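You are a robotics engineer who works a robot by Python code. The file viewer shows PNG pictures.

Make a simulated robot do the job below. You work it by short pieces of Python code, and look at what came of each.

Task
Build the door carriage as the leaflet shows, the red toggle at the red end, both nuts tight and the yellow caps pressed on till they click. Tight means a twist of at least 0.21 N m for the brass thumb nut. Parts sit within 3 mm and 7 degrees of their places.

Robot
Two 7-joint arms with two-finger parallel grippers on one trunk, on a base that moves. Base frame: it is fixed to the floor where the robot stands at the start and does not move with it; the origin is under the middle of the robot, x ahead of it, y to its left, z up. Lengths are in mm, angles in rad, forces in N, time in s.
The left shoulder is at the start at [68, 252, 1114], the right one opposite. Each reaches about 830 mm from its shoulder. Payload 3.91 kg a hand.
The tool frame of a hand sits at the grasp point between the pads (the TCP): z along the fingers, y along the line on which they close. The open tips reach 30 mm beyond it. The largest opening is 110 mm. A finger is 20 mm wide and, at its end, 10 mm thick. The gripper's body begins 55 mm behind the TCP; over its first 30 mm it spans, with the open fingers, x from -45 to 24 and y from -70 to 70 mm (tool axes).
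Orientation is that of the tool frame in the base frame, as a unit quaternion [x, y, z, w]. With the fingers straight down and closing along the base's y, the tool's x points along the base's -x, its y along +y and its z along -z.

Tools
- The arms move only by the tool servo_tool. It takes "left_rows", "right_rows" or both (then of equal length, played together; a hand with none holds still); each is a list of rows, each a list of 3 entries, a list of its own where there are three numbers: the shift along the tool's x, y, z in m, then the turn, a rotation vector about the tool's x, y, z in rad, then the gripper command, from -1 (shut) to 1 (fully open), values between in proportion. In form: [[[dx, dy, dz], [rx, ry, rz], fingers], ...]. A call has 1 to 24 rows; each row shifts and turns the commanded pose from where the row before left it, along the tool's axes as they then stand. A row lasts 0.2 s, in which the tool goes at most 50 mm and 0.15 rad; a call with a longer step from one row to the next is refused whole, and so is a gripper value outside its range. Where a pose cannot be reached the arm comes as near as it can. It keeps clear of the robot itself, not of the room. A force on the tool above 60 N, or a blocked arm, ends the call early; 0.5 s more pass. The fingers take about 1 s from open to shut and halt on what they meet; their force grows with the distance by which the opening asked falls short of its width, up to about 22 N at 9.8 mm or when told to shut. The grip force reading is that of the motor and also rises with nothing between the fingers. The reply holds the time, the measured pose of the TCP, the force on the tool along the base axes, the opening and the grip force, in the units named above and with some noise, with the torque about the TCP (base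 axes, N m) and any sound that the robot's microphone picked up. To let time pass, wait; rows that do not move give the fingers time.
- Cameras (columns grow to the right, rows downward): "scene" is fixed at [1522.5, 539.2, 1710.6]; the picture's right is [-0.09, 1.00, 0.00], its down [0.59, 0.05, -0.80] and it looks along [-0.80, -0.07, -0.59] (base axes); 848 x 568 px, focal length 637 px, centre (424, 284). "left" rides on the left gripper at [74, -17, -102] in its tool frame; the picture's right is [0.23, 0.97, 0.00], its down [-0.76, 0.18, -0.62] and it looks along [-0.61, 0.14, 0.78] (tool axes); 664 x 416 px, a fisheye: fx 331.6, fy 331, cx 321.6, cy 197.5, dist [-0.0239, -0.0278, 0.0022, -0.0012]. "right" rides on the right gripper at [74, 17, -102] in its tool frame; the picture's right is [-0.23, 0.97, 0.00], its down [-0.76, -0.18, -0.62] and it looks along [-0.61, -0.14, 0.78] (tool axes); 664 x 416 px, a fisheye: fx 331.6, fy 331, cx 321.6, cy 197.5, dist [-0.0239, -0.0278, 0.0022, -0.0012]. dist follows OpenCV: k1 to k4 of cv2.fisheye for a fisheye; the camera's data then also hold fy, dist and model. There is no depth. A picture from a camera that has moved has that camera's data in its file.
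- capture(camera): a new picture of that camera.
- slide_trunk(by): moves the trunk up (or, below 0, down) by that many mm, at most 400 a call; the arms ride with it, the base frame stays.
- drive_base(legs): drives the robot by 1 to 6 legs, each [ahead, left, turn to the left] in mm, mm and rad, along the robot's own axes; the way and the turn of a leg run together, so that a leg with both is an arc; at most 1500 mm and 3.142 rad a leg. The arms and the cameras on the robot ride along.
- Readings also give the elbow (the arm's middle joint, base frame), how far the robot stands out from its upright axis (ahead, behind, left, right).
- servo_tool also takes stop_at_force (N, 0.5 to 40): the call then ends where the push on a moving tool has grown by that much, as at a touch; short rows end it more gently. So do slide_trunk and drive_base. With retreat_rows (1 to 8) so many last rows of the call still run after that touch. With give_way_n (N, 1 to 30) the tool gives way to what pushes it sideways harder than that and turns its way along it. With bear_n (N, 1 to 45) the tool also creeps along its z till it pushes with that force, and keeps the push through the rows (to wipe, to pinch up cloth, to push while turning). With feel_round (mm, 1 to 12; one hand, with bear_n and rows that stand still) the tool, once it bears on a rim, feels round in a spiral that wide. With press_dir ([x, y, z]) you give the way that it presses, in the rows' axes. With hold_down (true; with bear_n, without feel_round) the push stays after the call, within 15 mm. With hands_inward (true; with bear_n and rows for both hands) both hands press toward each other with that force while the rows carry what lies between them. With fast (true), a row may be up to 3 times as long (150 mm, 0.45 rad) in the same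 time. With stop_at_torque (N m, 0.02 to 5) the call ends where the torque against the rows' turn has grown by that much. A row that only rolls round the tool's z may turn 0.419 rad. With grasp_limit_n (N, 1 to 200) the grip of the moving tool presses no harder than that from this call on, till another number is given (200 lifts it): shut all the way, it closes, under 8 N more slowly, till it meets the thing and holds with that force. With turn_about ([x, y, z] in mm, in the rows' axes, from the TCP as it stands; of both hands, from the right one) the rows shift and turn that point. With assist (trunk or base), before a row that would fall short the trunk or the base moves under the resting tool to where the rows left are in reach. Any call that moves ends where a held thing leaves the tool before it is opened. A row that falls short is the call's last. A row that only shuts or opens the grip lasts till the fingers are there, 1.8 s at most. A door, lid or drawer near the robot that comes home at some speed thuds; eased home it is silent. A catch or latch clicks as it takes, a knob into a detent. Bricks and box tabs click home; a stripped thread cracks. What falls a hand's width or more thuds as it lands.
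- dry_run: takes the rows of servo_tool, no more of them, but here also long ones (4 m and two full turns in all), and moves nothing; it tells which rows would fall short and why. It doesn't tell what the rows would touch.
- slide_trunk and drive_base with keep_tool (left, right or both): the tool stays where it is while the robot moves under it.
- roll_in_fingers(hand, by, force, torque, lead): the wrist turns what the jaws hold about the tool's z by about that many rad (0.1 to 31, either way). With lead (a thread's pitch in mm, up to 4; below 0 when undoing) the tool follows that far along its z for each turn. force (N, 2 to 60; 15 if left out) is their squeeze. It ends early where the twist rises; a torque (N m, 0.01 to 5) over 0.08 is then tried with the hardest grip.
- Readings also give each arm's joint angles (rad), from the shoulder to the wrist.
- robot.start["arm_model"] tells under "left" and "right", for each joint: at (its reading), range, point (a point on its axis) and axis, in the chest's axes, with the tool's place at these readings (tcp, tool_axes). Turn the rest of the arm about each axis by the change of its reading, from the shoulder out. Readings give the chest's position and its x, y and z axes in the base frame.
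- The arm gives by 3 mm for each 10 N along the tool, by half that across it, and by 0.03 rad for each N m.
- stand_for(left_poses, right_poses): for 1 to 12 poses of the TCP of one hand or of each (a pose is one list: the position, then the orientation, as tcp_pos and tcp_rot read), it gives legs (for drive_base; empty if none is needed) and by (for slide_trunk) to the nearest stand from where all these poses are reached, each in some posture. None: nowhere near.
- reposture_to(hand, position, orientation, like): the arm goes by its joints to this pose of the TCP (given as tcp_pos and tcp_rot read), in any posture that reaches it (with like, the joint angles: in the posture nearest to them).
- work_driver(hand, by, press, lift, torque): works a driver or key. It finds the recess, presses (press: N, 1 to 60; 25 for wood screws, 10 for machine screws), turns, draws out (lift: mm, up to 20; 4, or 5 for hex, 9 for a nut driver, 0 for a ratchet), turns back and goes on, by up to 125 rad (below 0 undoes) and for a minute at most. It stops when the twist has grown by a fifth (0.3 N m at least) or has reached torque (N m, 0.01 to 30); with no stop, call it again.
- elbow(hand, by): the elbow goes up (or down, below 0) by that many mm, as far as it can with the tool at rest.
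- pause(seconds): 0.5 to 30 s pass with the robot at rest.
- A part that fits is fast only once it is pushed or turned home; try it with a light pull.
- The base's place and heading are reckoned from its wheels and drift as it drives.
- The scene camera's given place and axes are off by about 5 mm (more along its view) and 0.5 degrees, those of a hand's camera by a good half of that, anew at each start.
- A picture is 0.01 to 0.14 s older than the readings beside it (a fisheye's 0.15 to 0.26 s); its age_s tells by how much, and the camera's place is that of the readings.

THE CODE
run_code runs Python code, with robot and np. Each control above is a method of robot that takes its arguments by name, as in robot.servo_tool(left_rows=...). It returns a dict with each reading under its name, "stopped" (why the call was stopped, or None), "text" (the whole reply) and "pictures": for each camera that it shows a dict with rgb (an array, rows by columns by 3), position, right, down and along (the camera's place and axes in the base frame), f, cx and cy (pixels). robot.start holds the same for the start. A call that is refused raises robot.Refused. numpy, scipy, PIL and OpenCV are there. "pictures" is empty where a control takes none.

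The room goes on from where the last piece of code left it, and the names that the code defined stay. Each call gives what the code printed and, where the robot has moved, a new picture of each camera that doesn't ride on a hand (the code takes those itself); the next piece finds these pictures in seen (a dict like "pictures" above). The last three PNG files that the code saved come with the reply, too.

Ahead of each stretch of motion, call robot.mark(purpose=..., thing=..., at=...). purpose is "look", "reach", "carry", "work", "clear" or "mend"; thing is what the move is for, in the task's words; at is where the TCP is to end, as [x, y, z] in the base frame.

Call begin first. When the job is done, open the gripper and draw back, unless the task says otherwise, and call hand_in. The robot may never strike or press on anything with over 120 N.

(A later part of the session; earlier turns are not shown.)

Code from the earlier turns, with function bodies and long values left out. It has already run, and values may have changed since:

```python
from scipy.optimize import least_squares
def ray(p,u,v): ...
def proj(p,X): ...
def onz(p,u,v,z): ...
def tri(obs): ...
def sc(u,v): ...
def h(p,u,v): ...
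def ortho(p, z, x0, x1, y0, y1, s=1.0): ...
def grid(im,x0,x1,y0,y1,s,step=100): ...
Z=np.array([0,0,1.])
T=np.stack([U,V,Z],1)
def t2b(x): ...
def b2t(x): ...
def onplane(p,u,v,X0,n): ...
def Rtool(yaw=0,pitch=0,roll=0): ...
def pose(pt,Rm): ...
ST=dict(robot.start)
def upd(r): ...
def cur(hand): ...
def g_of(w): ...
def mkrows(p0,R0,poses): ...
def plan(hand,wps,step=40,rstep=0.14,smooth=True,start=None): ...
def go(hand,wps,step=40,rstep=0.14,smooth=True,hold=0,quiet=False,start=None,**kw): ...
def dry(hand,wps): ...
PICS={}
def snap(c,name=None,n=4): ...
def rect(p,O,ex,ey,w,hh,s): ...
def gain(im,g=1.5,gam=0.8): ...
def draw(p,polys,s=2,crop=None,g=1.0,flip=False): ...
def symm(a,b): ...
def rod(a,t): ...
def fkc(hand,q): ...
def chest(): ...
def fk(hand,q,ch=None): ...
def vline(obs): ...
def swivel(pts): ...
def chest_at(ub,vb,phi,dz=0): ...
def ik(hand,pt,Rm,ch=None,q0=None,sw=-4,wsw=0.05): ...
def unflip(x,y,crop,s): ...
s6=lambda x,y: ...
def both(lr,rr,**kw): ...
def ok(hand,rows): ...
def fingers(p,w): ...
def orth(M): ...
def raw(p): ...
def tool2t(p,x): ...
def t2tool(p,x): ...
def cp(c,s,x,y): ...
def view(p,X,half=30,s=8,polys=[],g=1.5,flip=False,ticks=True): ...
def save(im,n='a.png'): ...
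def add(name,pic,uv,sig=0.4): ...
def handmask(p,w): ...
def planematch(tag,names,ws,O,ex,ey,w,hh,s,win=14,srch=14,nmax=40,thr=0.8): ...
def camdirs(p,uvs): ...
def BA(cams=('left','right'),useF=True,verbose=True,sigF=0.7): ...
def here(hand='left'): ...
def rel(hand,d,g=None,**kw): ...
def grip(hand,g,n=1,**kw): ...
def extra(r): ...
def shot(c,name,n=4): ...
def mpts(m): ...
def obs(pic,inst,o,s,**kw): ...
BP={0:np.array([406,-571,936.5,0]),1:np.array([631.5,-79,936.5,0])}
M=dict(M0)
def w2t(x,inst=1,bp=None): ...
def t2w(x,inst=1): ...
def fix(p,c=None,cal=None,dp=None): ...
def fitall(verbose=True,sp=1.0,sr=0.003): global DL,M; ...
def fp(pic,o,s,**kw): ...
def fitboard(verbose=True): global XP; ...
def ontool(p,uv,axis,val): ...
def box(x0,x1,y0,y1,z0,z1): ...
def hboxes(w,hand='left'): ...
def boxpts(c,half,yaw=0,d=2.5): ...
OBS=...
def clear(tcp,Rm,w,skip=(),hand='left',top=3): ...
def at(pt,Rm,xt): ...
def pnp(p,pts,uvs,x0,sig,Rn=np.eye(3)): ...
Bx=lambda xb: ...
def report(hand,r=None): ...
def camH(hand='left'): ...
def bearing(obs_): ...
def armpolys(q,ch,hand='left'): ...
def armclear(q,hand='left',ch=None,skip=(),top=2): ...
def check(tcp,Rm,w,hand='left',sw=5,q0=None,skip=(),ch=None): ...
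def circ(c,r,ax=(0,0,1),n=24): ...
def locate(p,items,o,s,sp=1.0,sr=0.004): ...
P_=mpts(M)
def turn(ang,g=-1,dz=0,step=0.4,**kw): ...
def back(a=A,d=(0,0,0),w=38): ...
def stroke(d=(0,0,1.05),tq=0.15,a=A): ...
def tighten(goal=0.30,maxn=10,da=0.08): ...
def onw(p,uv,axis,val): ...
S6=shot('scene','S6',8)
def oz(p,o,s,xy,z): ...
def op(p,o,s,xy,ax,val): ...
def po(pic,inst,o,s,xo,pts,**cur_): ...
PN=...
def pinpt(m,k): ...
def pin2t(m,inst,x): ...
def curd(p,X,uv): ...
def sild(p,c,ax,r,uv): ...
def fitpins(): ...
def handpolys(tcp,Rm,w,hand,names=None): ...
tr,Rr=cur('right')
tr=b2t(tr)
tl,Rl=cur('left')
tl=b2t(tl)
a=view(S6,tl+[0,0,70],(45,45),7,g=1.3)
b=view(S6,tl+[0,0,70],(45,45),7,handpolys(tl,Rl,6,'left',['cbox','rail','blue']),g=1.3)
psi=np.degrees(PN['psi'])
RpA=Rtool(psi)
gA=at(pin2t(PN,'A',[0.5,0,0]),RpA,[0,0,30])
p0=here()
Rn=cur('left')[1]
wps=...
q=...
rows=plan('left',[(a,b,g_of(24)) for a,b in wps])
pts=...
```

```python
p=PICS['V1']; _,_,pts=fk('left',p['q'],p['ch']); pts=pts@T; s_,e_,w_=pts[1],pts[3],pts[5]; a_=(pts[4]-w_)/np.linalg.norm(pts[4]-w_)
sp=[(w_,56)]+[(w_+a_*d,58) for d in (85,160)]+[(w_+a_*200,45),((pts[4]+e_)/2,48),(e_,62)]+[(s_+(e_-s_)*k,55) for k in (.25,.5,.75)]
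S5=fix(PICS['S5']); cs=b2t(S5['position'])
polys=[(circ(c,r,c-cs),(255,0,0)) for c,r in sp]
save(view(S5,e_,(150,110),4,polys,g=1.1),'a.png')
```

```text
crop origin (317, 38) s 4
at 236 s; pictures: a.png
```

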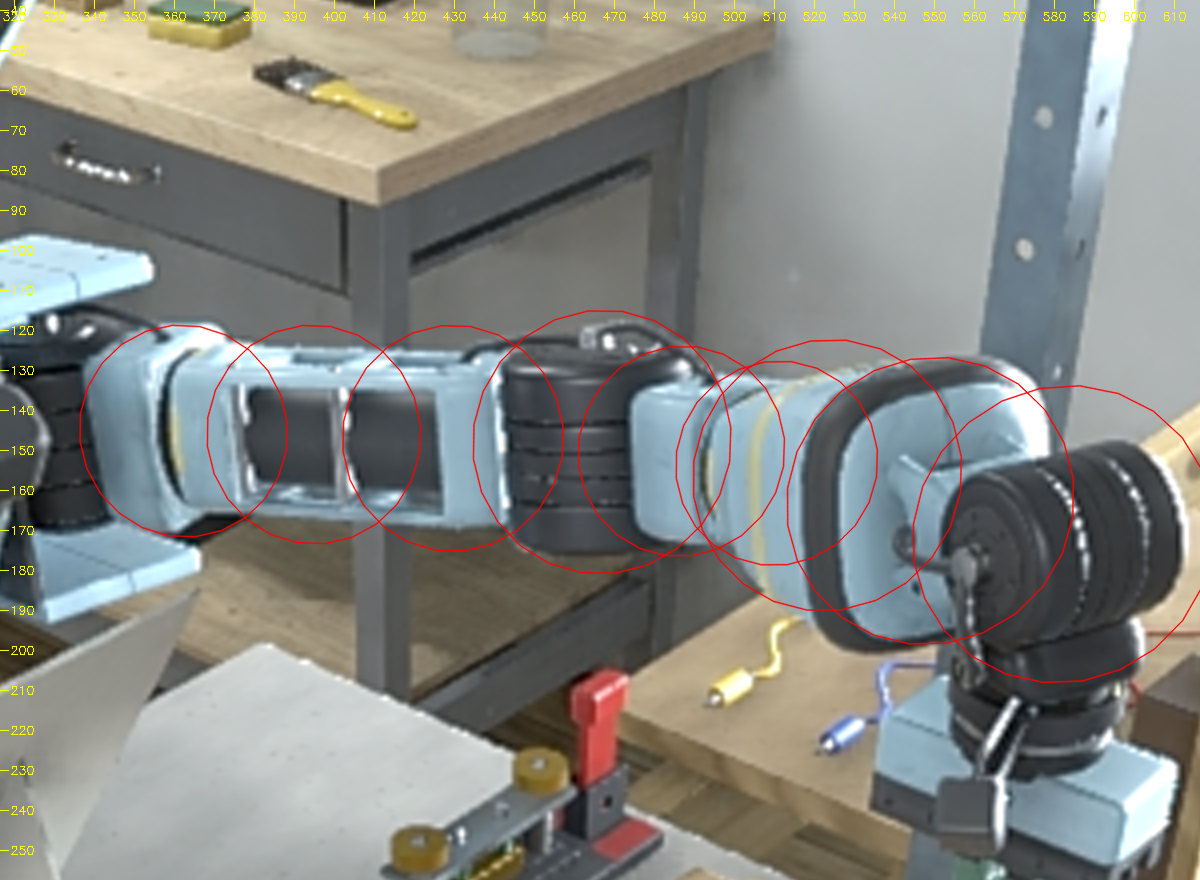

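```python
gA=at(pin2t(PN,'A',[-0.3,0,0]),RpA,[0,0,30])
p0=here(); Rn=cur('left')[1]
robot.mark(purpose='clear',thing='grey bar',at=list(t2b(p0+[3,4,64])))
grip('left',g_of(25))
go('left',[(p0+[1,0,30],Rn,None),(p0+[3,4,64],Rn,None)],step=34,quiet=True)
robot.mark(purpose='reach',thing='steel pin',at=list(t2b(gA)))
wps=[(p0+[60,0,68],Rtool(85)),(np.array([800,-215,1100]),Rtool(50)),(gA+[-15,5,45],Rtool(8)),(gA+[0,0,15],RpA)]
r=go('left',wps,hold=2)
p=shot('left','P0')
def pinpolys(c,ax,col=(0,255,0)):
    c=np.asarray(c,float); ax=np.asarray(ax,float)
    return [(circ(c,PN['rh'],ax),col),(circ(c+ax*PN['Lh'],PN['rh'],ax),col),(circ(c+ax*(PN['L']-1.5),PN['rs'],ax),col),(circ(c+ax*PN['L'],PN['rs']-1.5,ax),col)]
def cradlepolys(inst):
    m=PN; out=[]
    for i in '12':
        for sg in (-1,1):
            out.append((pin2t(m,inst,box(m['x'+i],m['x'+i]+m['cw'],sg*m['W'+i],sg*(m['W'+i]-m['t']),m['zb'],m['zt'+i])),(0,255,255)))
    return out
axp=rod(Z,PN['psi'])[:,0]
a=view(p,pin2t(PN,'A',[10,0,0]),(55,55),6,g=1.0)
b=view(p,pin2t(PN,'A',[10,0,0]),(55,55),6,pinpolys(pin2t(PN,'A',[0,0,0]),axp)+cradlepolys('A')+fingers(p,p['w']),g=1.0)
save(np.hstack([a,b]),'a.png'); save(draw(p,[],2),'b.png')
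print(armclear(ST['left_joint angles']))
```

```text
left tcp [ 633.3 -181.3 1068.3] z [-0.004  0.005 -1.   ] y [-1.     0.01   0.004] F [ 0.6  0.2 -0.5] M [-0.02  0.04  0.03] w 24.8 gf 0.2 t 237.1
left tcp [ 914.9 -271.6  997.9] z [ 0.002 -0.001 -1.   ] y [ 0.044  0.999 -0.001] F [0.  0.  0.3] M [-0.03  0.03  0.01] w 24.8 gf 0.0 t 241.1
P0 camH-read [-0.02 -0.14 -1.11] fk-read [ 0.61 -1.05  0.89]
crop origin (260, 90) s 6
crop origin (260, 90) s 6
[(41, 'bar', 'el'), (52, 'bar', 'ua')]
at 241 s; pictures: scene, a.png, b.png
```

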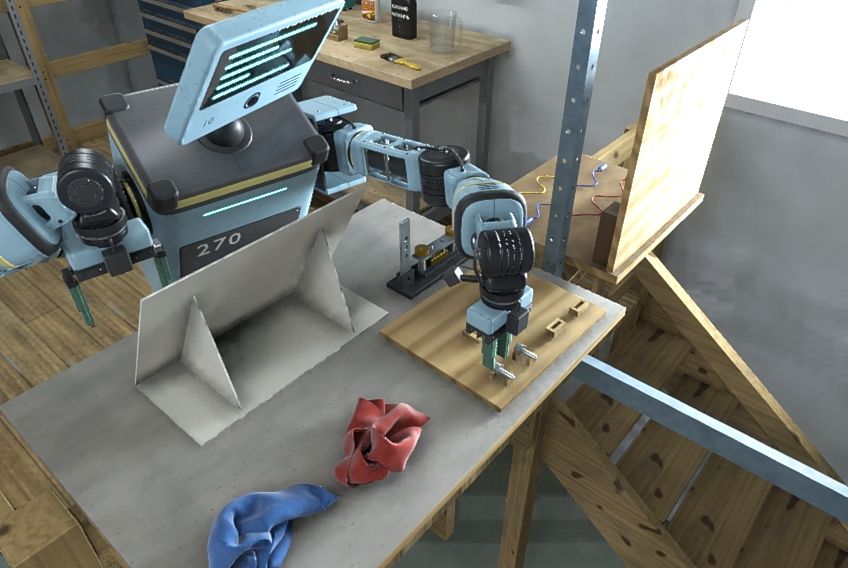

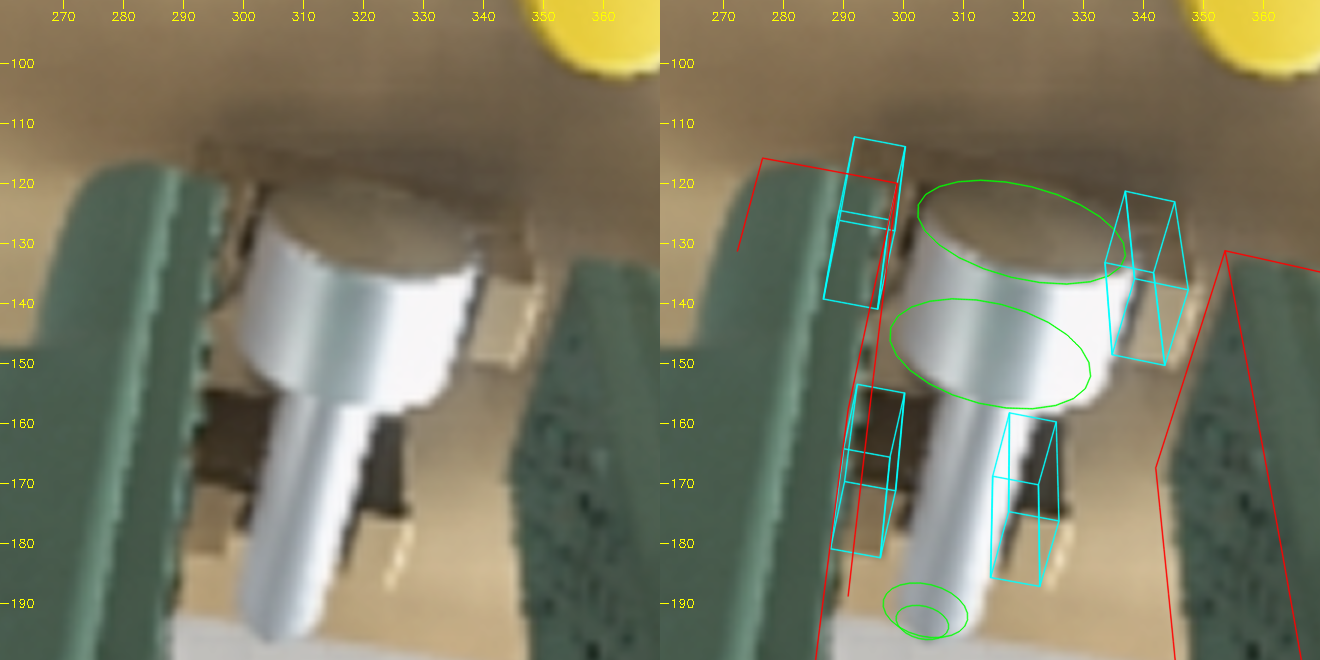

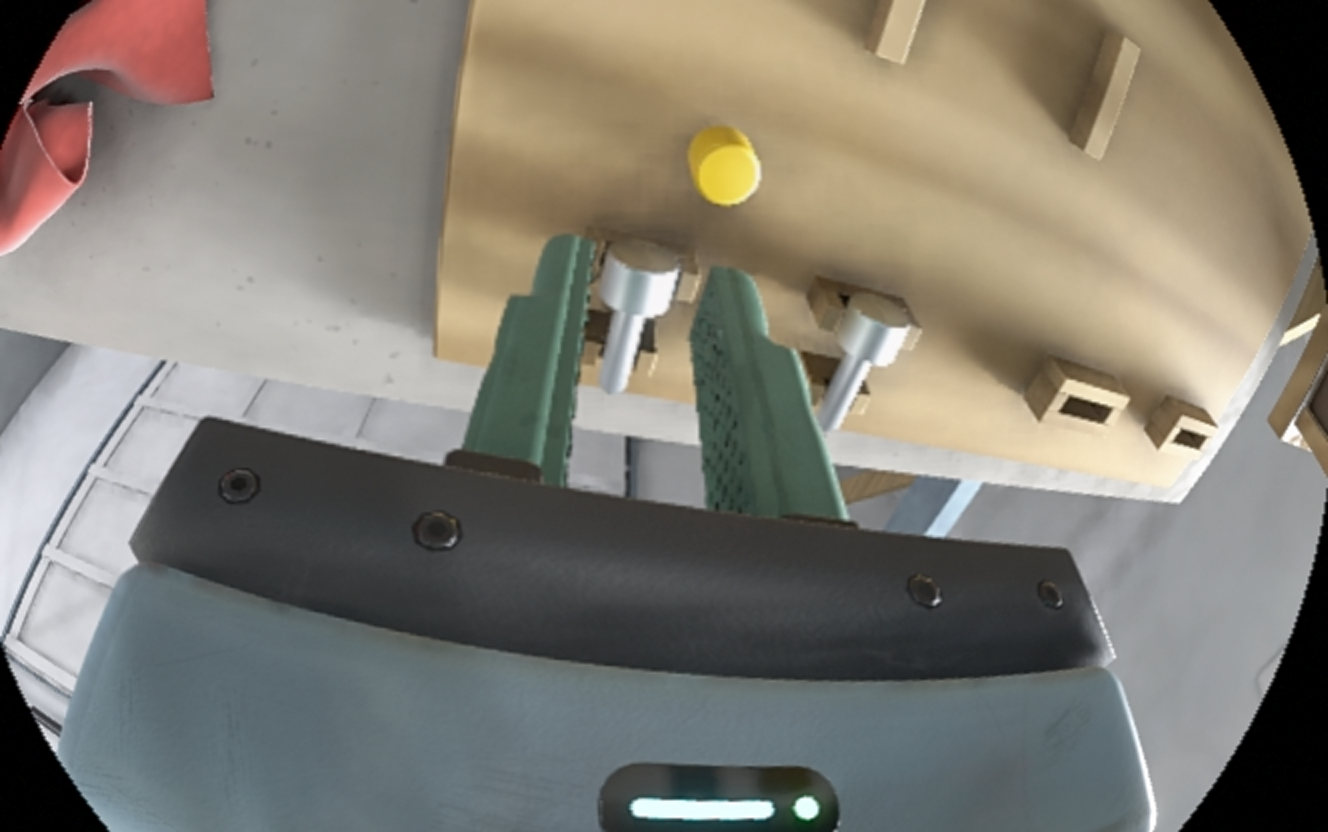

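```python
p0=here(); tg=gA+[0,0.6,0]
r=go('left',[(tg+[0,0,5],RpA),(tg+[0,0,2.5],RpA),(tg+[0,0,1],RpA),(tg+[0,0,0],RpA),(tg+[0,0,-1],RpA),(tg+[0,0,-2],RpA),(tg+[0,0,-3],RpA),(tg+[0,0,-4],RpA)],step=5,smooth=False,stop_at_force=2.5)
print(r['stopped'])
p=shot('left','P1')
a=view(p,pin2t(PN,'A',[10,0,0]),(55,55),6,g=1.0)
b=view(p,pin2t(PN,'A',[10,0,0]),(55,55),6,pinpolys(pin2t(PN,'A',[0,0,0]),axp)+cradlepolys('A')+fingers(p,p['w']),g=1.0)
save(np.hstack([a,b]),'a.png')
```

```text
>> stopped in row 8 (left hand): the force on the tool changed by as much as was asked; the commanded pose now lies on the row's line, as far along as the tool got
left tcp [ 913.  -273.8  984.8] z [ 0.004 -0.    -1.   ] y [0.042 0.999 0.   ] F [0.1 0.1 0.1] M [-0.01  0.01  0.01] w 24.8 gf 0.1 t 243.2
stopped in row 8 (left hand): the force on the tool changed by as much as was asked; the commanded pose now lies on the row's line, as far along as the tool got
P1 camH-read [-0.1  -0.52 -2.47] fk-read [ 0.99 -0.6  -0.52]
crop origin (264, 109) s 6
crop origin (264, 109) s 6
at 243 s; pictures: scene, a.png
```

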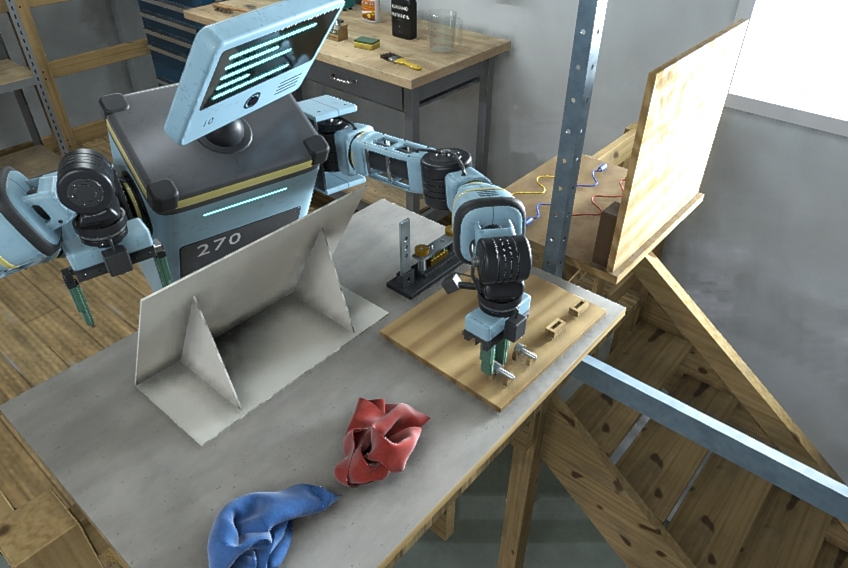

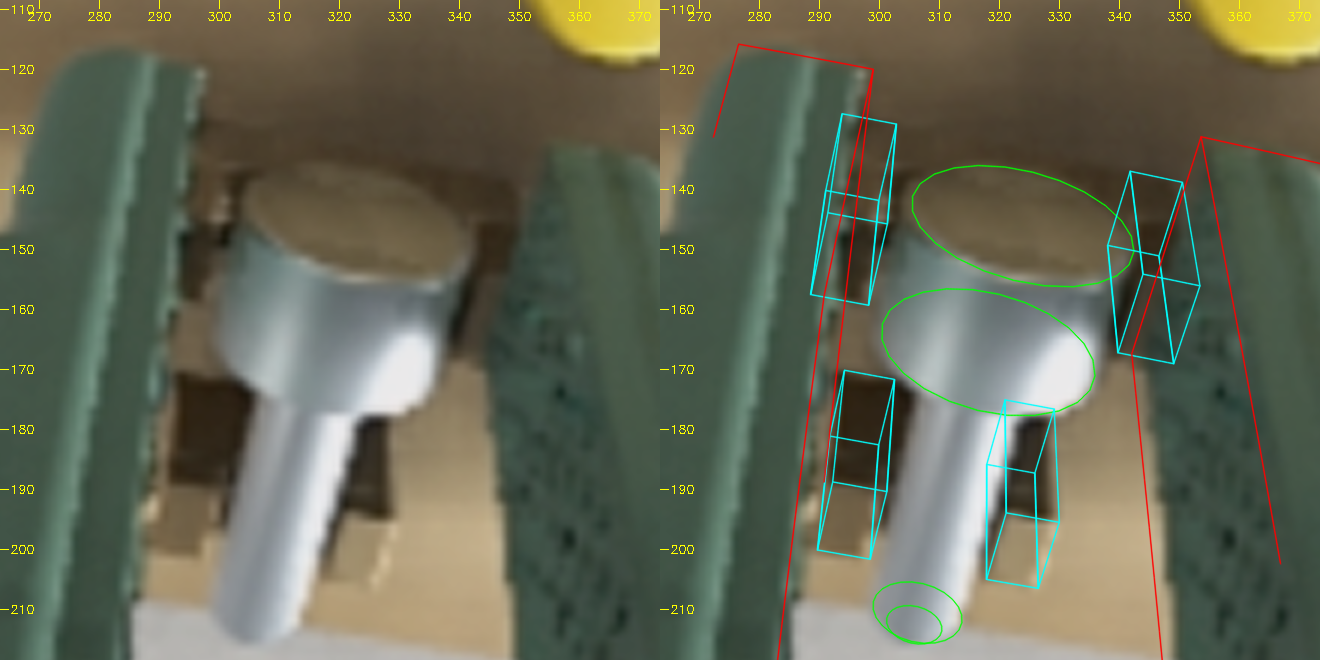

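```python
p0=here()
r=go('left',[(p0+[0,1.2,-0.9],RpA,g_of(20))],quiet=False)
grip('left',-1)
p=shot('left','P2')
a=view(p,pin2t(PN,'A',[10,0,0]),(55,55),6,g=1.2)
robot.mark(purpose='carry',thing='steel pin',at=list(t2b(w2t([-20,97.7,46]))))
if 13<ST['left_width']<19:
    r=go('left',[(here()+[0,0,8],None),(here()+[0,0,25],None)],step=17,smooth=False,hold=2)
p=shot('left','P3')
b=view(p,tool2t(p,[-10,0,30]),(55,55),6,g=1.2)
save(np.hstack([a,b]),'a.png')
```

```text
left tcp [ 912.4 -270.9  983.7] z [-0.002  0.001 -1.   ] y [0.042 0.999 0.001] F [0.4 0.1 2.4] M [0.01 0.02 0.02] w 20.1 gf 0.0 t 243.9
left tcp [ 912.3 -270.9  983.9] z [-0.002  0.001 -1.   ] y [0.042 0.999 0.001] F [0.4 0.2 3. ] M [-0.01 -0.01  0.  ] w 17.1 gf 22.0 t 244.5
P2 camH-read [ 1.89 -0.31 -1.34] fk-read [ 1.43 -1.98  0.64]
crop origin (258, 108) s 6
left tcp [ 913.5 -272.6 1008.4] z [-0.002  0.001 -1.   ] y [0.042 0.999 0.001] F [-0.3 -0.1 -1. ] M [ 0.   -0.02 -0.02] w 17.1 gf 21.9 t 245.4
P3 camH-read [-1.16 -0.06 -0.46] fk-read [-0.44 -0.54 -1.11]
crop origin (262, 108) s 6
at 245 s; pictures: scene, a.png
```

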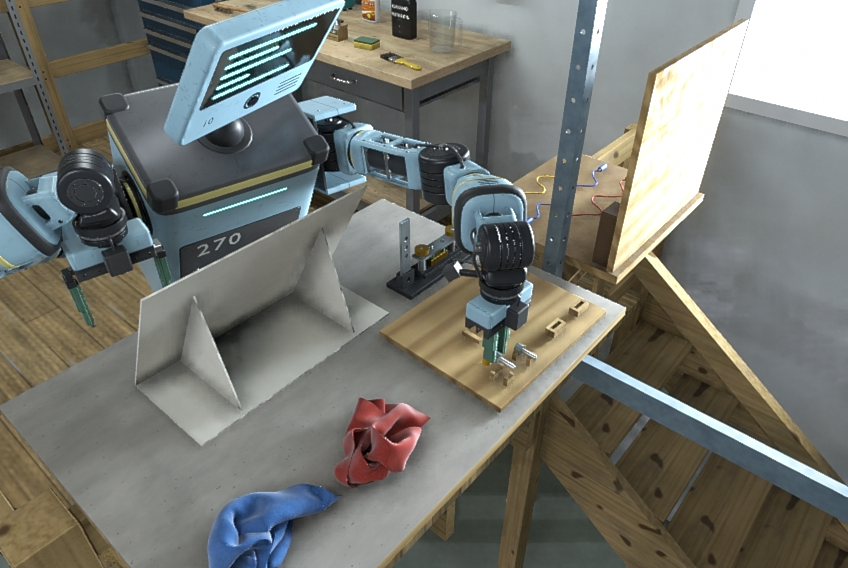

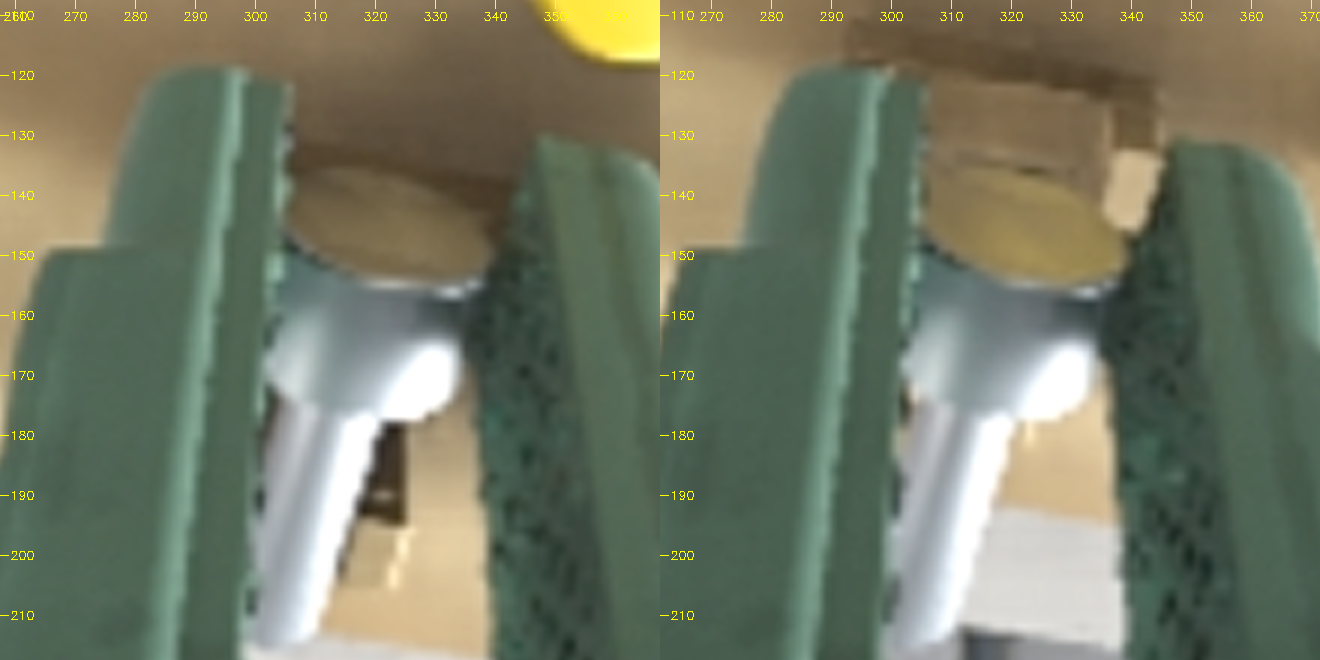

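```python
wy=np.degrees(BP[1][3]); Ri=Rtool(wy)
tipT=np.array([-41.3,0,29.8])
pre=at(w2t([-8.2-5,97.7,16]),Ri,tipT); print(pre)
wps=[(np.array([875,-225,1055.]),Ri),(np.array([720,-65,1080.]),Ri),(np.array([630,-18,1080.]),Ri),(np.array([585,2,1074.]),Ri),(np.array([578,13,1050.]),Ri),(pre+[-1,0,22],Ri),(pre,Ri)]
q=None
for P,Rm in wps: q=check(P,Rm,17,sw=-3,q0=q)
rows=plan('left',wps,step=30); print(len(rows)); t=robot.dry_run(left_rows=rows[:24])['text']; print(t)
if 'every row' in t:
    r=go('left',wps,step=30,hold=2)
    p=shot('left','P4')
    def clevpolys(sg,col=(0,255,255)):
        b0=sg*M['cb']
        return [(w2t(box(-M['cw'],M['cw'],b0-M['cl'],b0+M['cl'],0,M['cH'])),col),(w2t(circ([-M['cw'],b0,M['hh']],4.3,(1,0,0))),(255,0,255)),(w2t([[-M['pw'],0,0],[-M['pw'],sg*M['pl'],0],[M['pw'],sg*M['pl'],0],[M['pw'],0,0]]),col)]
    a=view(p,w2t([-12,97.7,16]),(75,75),5,g=1.6)
    b=view(p,w2t([-12,97.7,16]),(75,75),5,clevpolys(1)+pinpolys(tool2t(p,[0.3,0,29.8]),b2t(-p['H'][1][:,0])),g=1.6)
    save(np.hstack([a,b]),'a.png'); save(draw(p,[],2),'b.png')
```

```text
[580.803  16.654 984.025]
q [ 2.26  0.48 -1.5   1.1  -1.49  1.79 -2.3 ] err 0.0 [(88, 'togH', 'el'), (92, 'togH', 'ua')] [(72.7, 'cap2', 'tip-1'), (79.4, 'cap2', 'tip1'), (102.5, 'cap2', 'fin-1')]
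q [ 2.54  1.14 -1.67  1.92 -1.27  1.81 -2.13] err 0.0 [(83, 'post', 'fa'), (85, 'post', 'fa')] [(77.6, 'nutR', 'tip1'), (80.9, 'nutR', 'tip-1'), (83.8, 'nutG', 'tip-1')]
q [ 2.97  1.39 -1.99  2.22 -1.16  1.85 -2.09] err 0.0 [(138, 'post', 'wr'), (142, 'post', 'fa')] [(22.8, 'togH', 'tip1'), (35.1, 'togH', 'tip-1'), (41.9, 'togS', 'tip1')]
q [ 2.97  1.54 -1.89  2.35 -1.13  1.95 -2.05] err 0.0 [(165, 'togH', 'fa'), (165, 'togH', 'fa')] [(36.2, 'togH', 'tip1'), (37.1, 'togH', 'tip-1'), (49.9, 'nutR', 'tip-1')]
q [ 1.29  1.74 -0.35  2.4  -1.16  1.77 -2.16] err 0.0 [(162, 'togH', 'wr'), (166, 'togH', 'fa')] [(38.7, 'nutR', 'tip-1'), (39.1, 'togH', 'tip1'), (39.4, 'togH', 'tip-1')]
q [ 1.57  1.74 -0.78  2.44 -1.29  1.7  -2.18] err 0.0 [(119, 'togH', 'wr'), (134, 'togH', 'fa')] [(30.6, 'nutR', 'fin-1'), (33.1, 'nutR', 'tip-1'), (33.9, 'togH', 'cbox')]
q [ 1.77  1.73 -1.05  2.46 -1.37  1.67 -2.18] err 0.0 [(98, 'togH', 'wr'), (117, 'togS', 'wr')] [(11.9, 'togH', 'cbox'), (25.2, 'togH', 'rail'), (29.1, 'nutR', 'fin-1')]
19
every row is in reach
left tcp [581.6  18.5 983.9] z [-0.003 -0.001 -1.   ] y [ 0.015  1.    -0.001] F [-0.3 -0.1 -0.3] M [-0.03  0.03 -0.03] w 17.1 gf 21.9 t 249.7
P4 camH-read [ 0.27 -1.05 -0.98] fk-read [-0.89  0.74  0.58]
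crop origin (226, 137) s 5
crop origin (226, 137) s 5
at 250 s; pictures: scene, a.png, b.png
```

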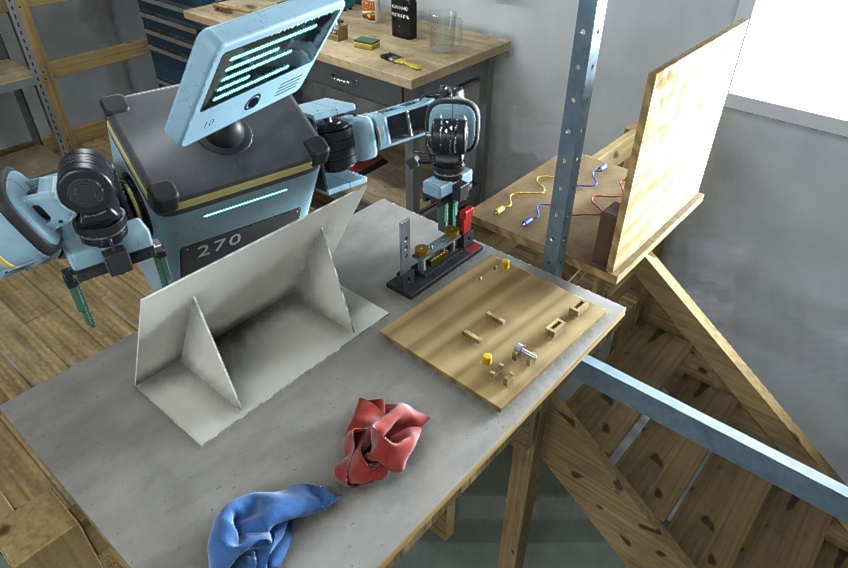

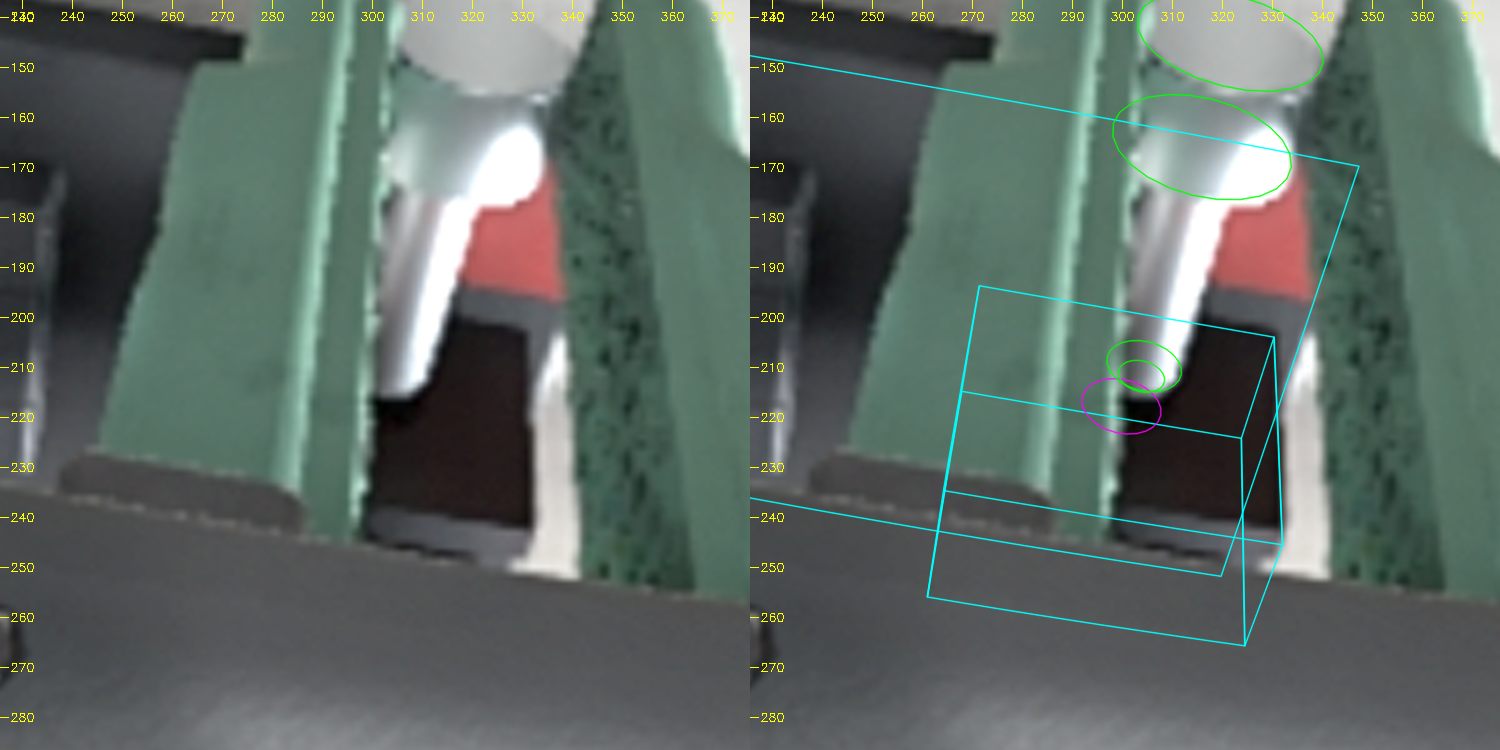

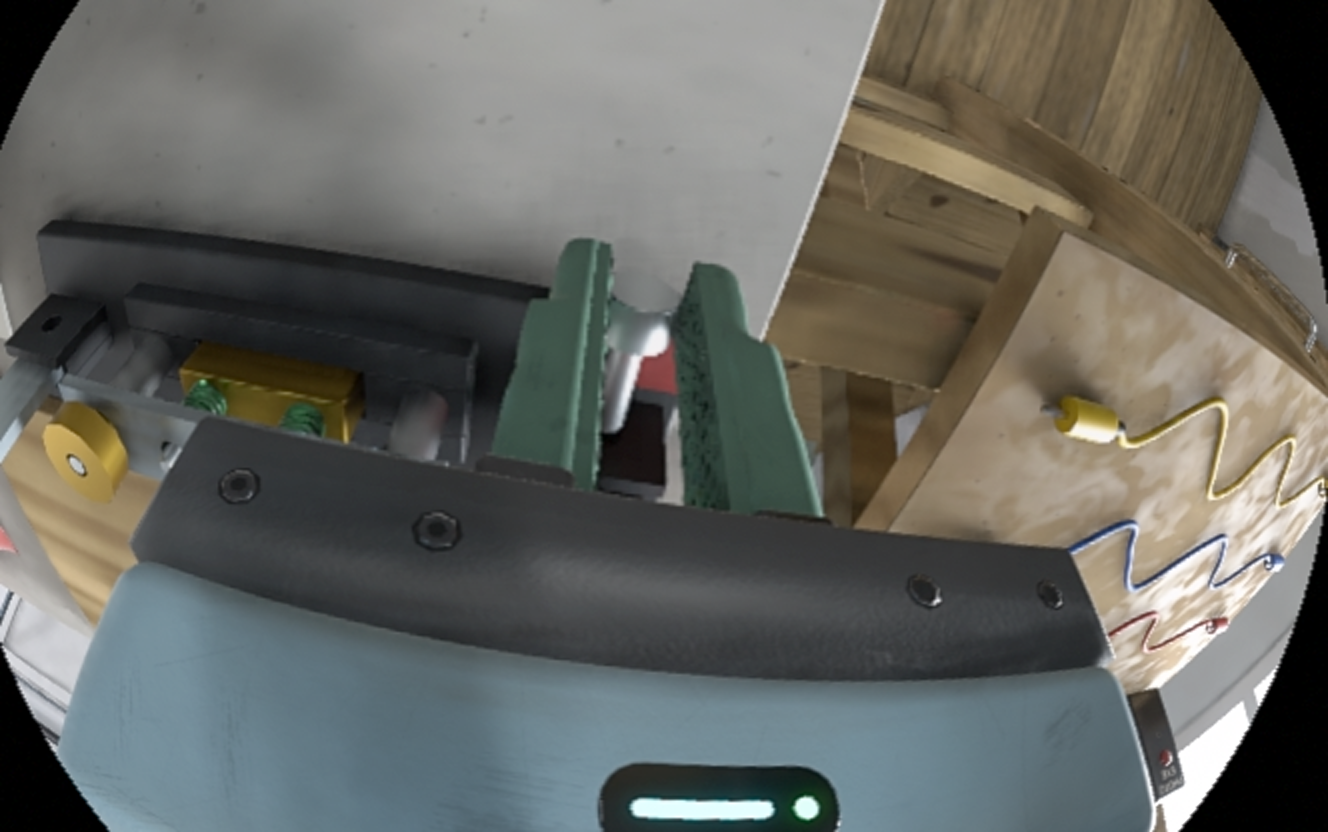

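```python
p=shot('left','P4',12)
def gam(im,g): return (255*(im/255.)**g).astype(np.uint8)
a=gam(view(p,w2t([-10,100,16]),(35,35),10,g=2.5),0.7)
b=gam(view(p,w2t([-10,100,16]),(35,35),10,clevpolys(1)+pinpolys(tool2t(p,[0.3,0,29.8]),b2t(-p['H'][1][:,0])),g=2.5),0.7)
save(np.hstack([a,b]),'a.png')
rail=[(w2t(box(-M['rw'],M['rw'],-M['rl'],M['rl'],0,M['rh'])),(0,255,255))]
a=view(p,w2t([-10,-20,16]),(125,60),5,g=2)
b=view(p,w2t([-10,-20,16]),(125,60),5,clevpolys(-1)+rail,g=2)
save(np.vstack([a,b]),'b.png')
```

```text
P4 camH-read [ 0.27 -1.05 -0.98] fk-read [-0.89  0.74  0.58]
crop origin (270, 181) s 10
crop origin (270, 181) s 10
crop origin (0, 119) s 5
crop origin (0, 119) s 5
at 250 s; pictures: a.png, b.png
```

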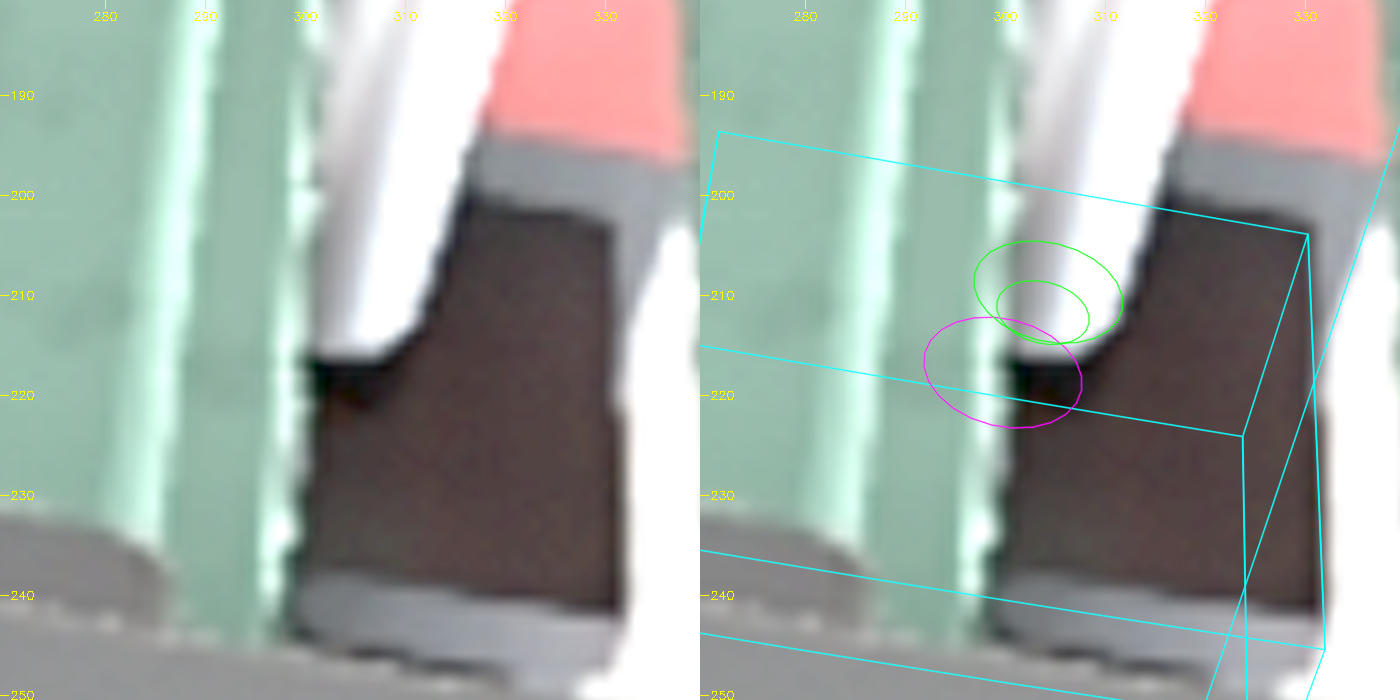

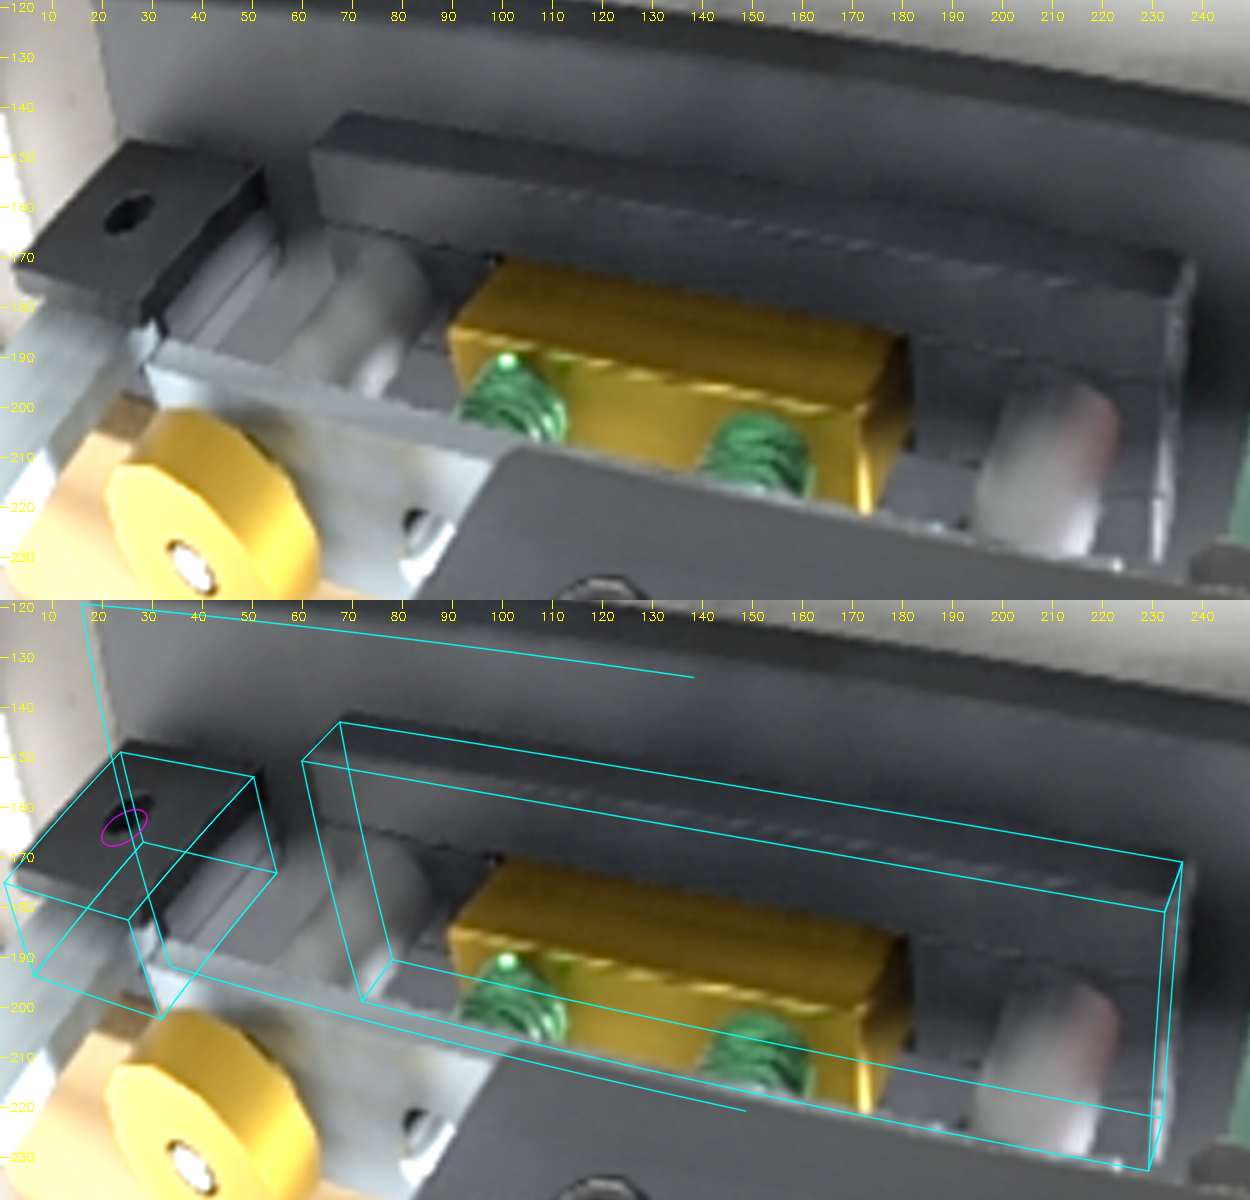

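```python
def locate2(p,groups,sp=1.5,sr=0.005):
    items=[(x,tuple(cp(o,s,*uv))) for o,s,l in groups for x,uv in l]
    return locate(p,items,(0,0),1,sp,sr)
g1=((270,181),10,[(P_['cbofR'],(612,222)),(P_['ctofR'],(624,614))])
g2=((0,119),5,[(P_['cbofG'],(128,140)),(P_['cbifG'],(262,166)),(P_['ctofG'],(12,262)),(P_['ctifG'],(138,302)),(P_['holefG'],(130,215)),(P_['railfG'],(311,149)),(P_['railfG']*[1,1,0],(347,112)),(P_['railfR'],(1176,298)),(P_['railfR']*[1,1,0],(1192,252))])
dp=locate2(p,[g1,g2])
# pin tip in tool frame from its outline
def fit_tip(p,pts,x0,z=29.8):
    def f(x):
        c=tool2t(p,[x[0],x[1],z]); ax=b2t(-p['H'][1][:,0])
        return [curd(p,circ(c-ax*1.5,PN['rs'],ax,48),uv) for uv in pts]
    r=least_squares(f,x0); print('tip',r.x.round(2),np.round(r.fun,2)); return np.array([*r.x,z])
tipT=fit_tip(p,[cp((270,181),10,*q) for q in [(335,360),(365,360),(395,346),(420,318)]],[-42,0])
print('tip in work',t2w(tool2t(p,tipT)).round(2),' head face',t2w(tool2t(p,[0.3,0,29.8])).round(2))
for q in [(320,405),(360,405),(390,380),(400,358)]: 
    x=onw(p,cp((270,181),10,*q),0,-8.2); print(x.round(2), np.linalg.norm(x-P_['holefR']).round(2))
b=gam(view(p,w2t([-10,100,16]),(35,35),10,clevpolys(1)+pinpolys(tool2t(p,tipT+[41.6,0,0]),b2t(-p['H'][1][:,0])),g=2.5),0.7); save(b,'a.png')
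```

```text
dp [-0.  -0.6  2.4  0.2  4.8  4.7] res [-0.  -0.7  0.6  0.7  0.  -0.1  0.  -0.3 -0.2  1.2 -0.3  0.6  0.4 -0.3  0.2 -0.3  0.5 -0.5 -0.7  0.4 -0.4 -0.2]
tip [-42.51  -0.05] [-0.33 -0.1   0.46 -0.3 ]
tip in work [-11.23  98.58  17.61]  head face [-54.04  98.47  17.82]
[-8.2  98.34 20.49] 4.51
[ -8.2  100.48  19.96] 4.84
[ -8.2  102.06  17.58] 4.66
[ -8.2  102.57  15.67] 4.92
crop origin (271, 179) s 10
at 250 s; pictures: a.png
```

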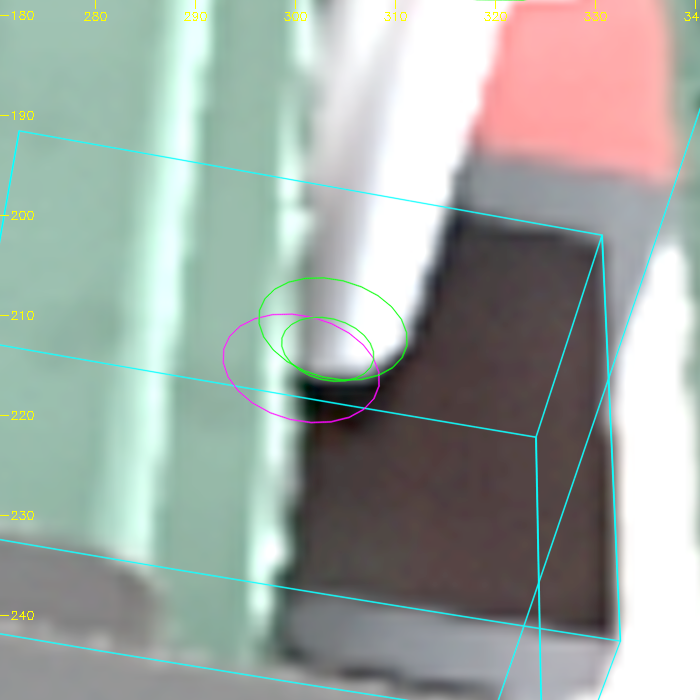

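```python
ua=rod(Z,BP[1][3])[:,0]
p0=here(); p1=p0+[0,-0.75,-0.8]
robot.mark(purpose='work',thing='steel pin',at=list(t2b(p1+ua*33)))
r=go('left',[(p1+ua*1,Ri),(p1+ua*36,Ri)],step=3,smooth=False,stop_at_force=4)
print(r['stopped'], 'advance',(here()-p1)@ua)
p=shot('left','P5',8)
a=gam(view(p,tool2t(p,[-20,0,30]),(55,55),7,g=1.8),0.8); save(a,'a.png')
```

```text
>> stopped in row 13 (left hand): the force on the tool changed by as much as was asked; the commanded pose now lies on the row's line, as far along as the tool got
left tcp [614.7  17.5 983.2] z [-0.003 -0.001 -1.   ] y [ 0.015  1.    -0.001] F [ 0.1 -0.   0.4] M [-0.02  0.01  0.01] w 17.1 gf 21.8 t 253.1
stopped in row 13 (left hand): the force on the tool changed by as much as was asked; the commanded pose now lies on the row's line, as far along as the tool got advance 33.10571157236142
P5 camH-read [-1.33  0.44 -1.16] fk-read [-0.68  0.4   0.47]
crop origin (257, 124) s 7
at 253 s; pictures: scene, a.png
```

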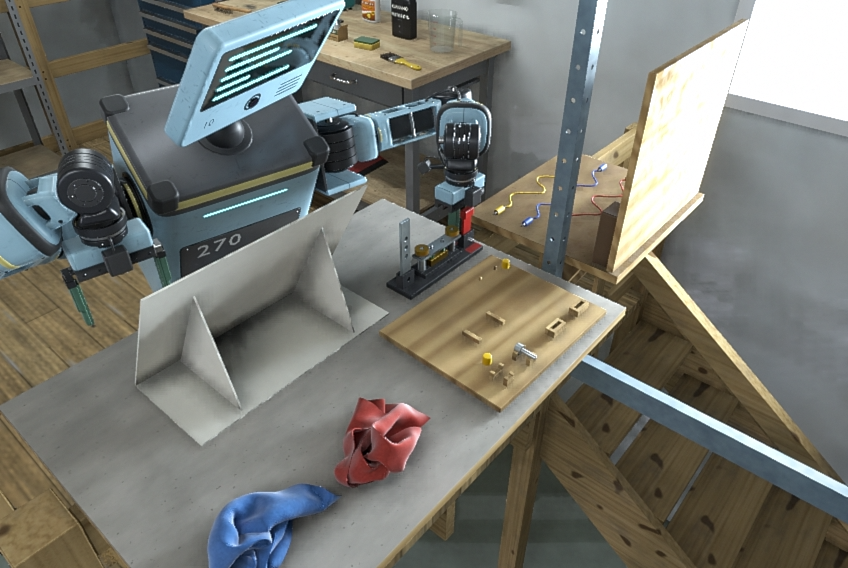

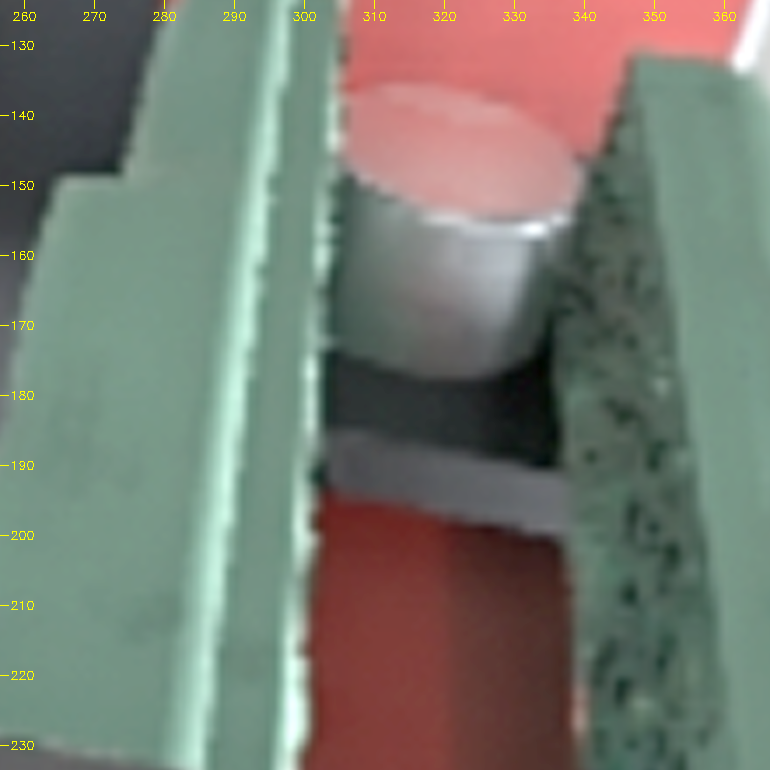

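```python
p=PICS['P5']
for q in [(340,430),(450,452),(550,470)]: print(ontool(p,cp((257,124),7,*q),2,29.8-16.8).round(2))
for q in [(430,377)]: print('shoulder top',ontool(p,cp((257,124),7,*q),2,29.8-8.7).round(2))
print('face top',ontool(p,cp((257,124),7,450,212),2,29.8-8.7).round(2),'face bottom',ontool(p,cp((257,124),7,440,86),2,29.8+8.7).round(2))
S7=shot('scene','S7',10)
pl=clevpolys(1)[:1]+pinpolys(w2t([-20.1,97.7,16]),ua)
a=view(S7,w2t([5,97.7,25]),(22,22),14,g=1.3); b=view(S7,w2t([5,97.7,25]),(22,22),14,pl,g=1.3); c=view(S6,w2t([5,97.7,25]),(22,22),14,g=1.3)
save(np.hstack([a,b,c]),'a.png')
```

```text
[-11.69  -4.64  13.  ]
[-11.85   2.35  13.  ]
[-11.83   8.74  13.  ]
shoulder top [-12.13   1.12  21.1 ]
face top [ 0.33 -0.43 21.1 ] face bottom [-0.17 -0.94 38.5 ]
crop origin (445, 212) s 14
crop origin (445, 212) s 14
crop origin (445, 212) s 14
at 253 s; pictures: a.png
```

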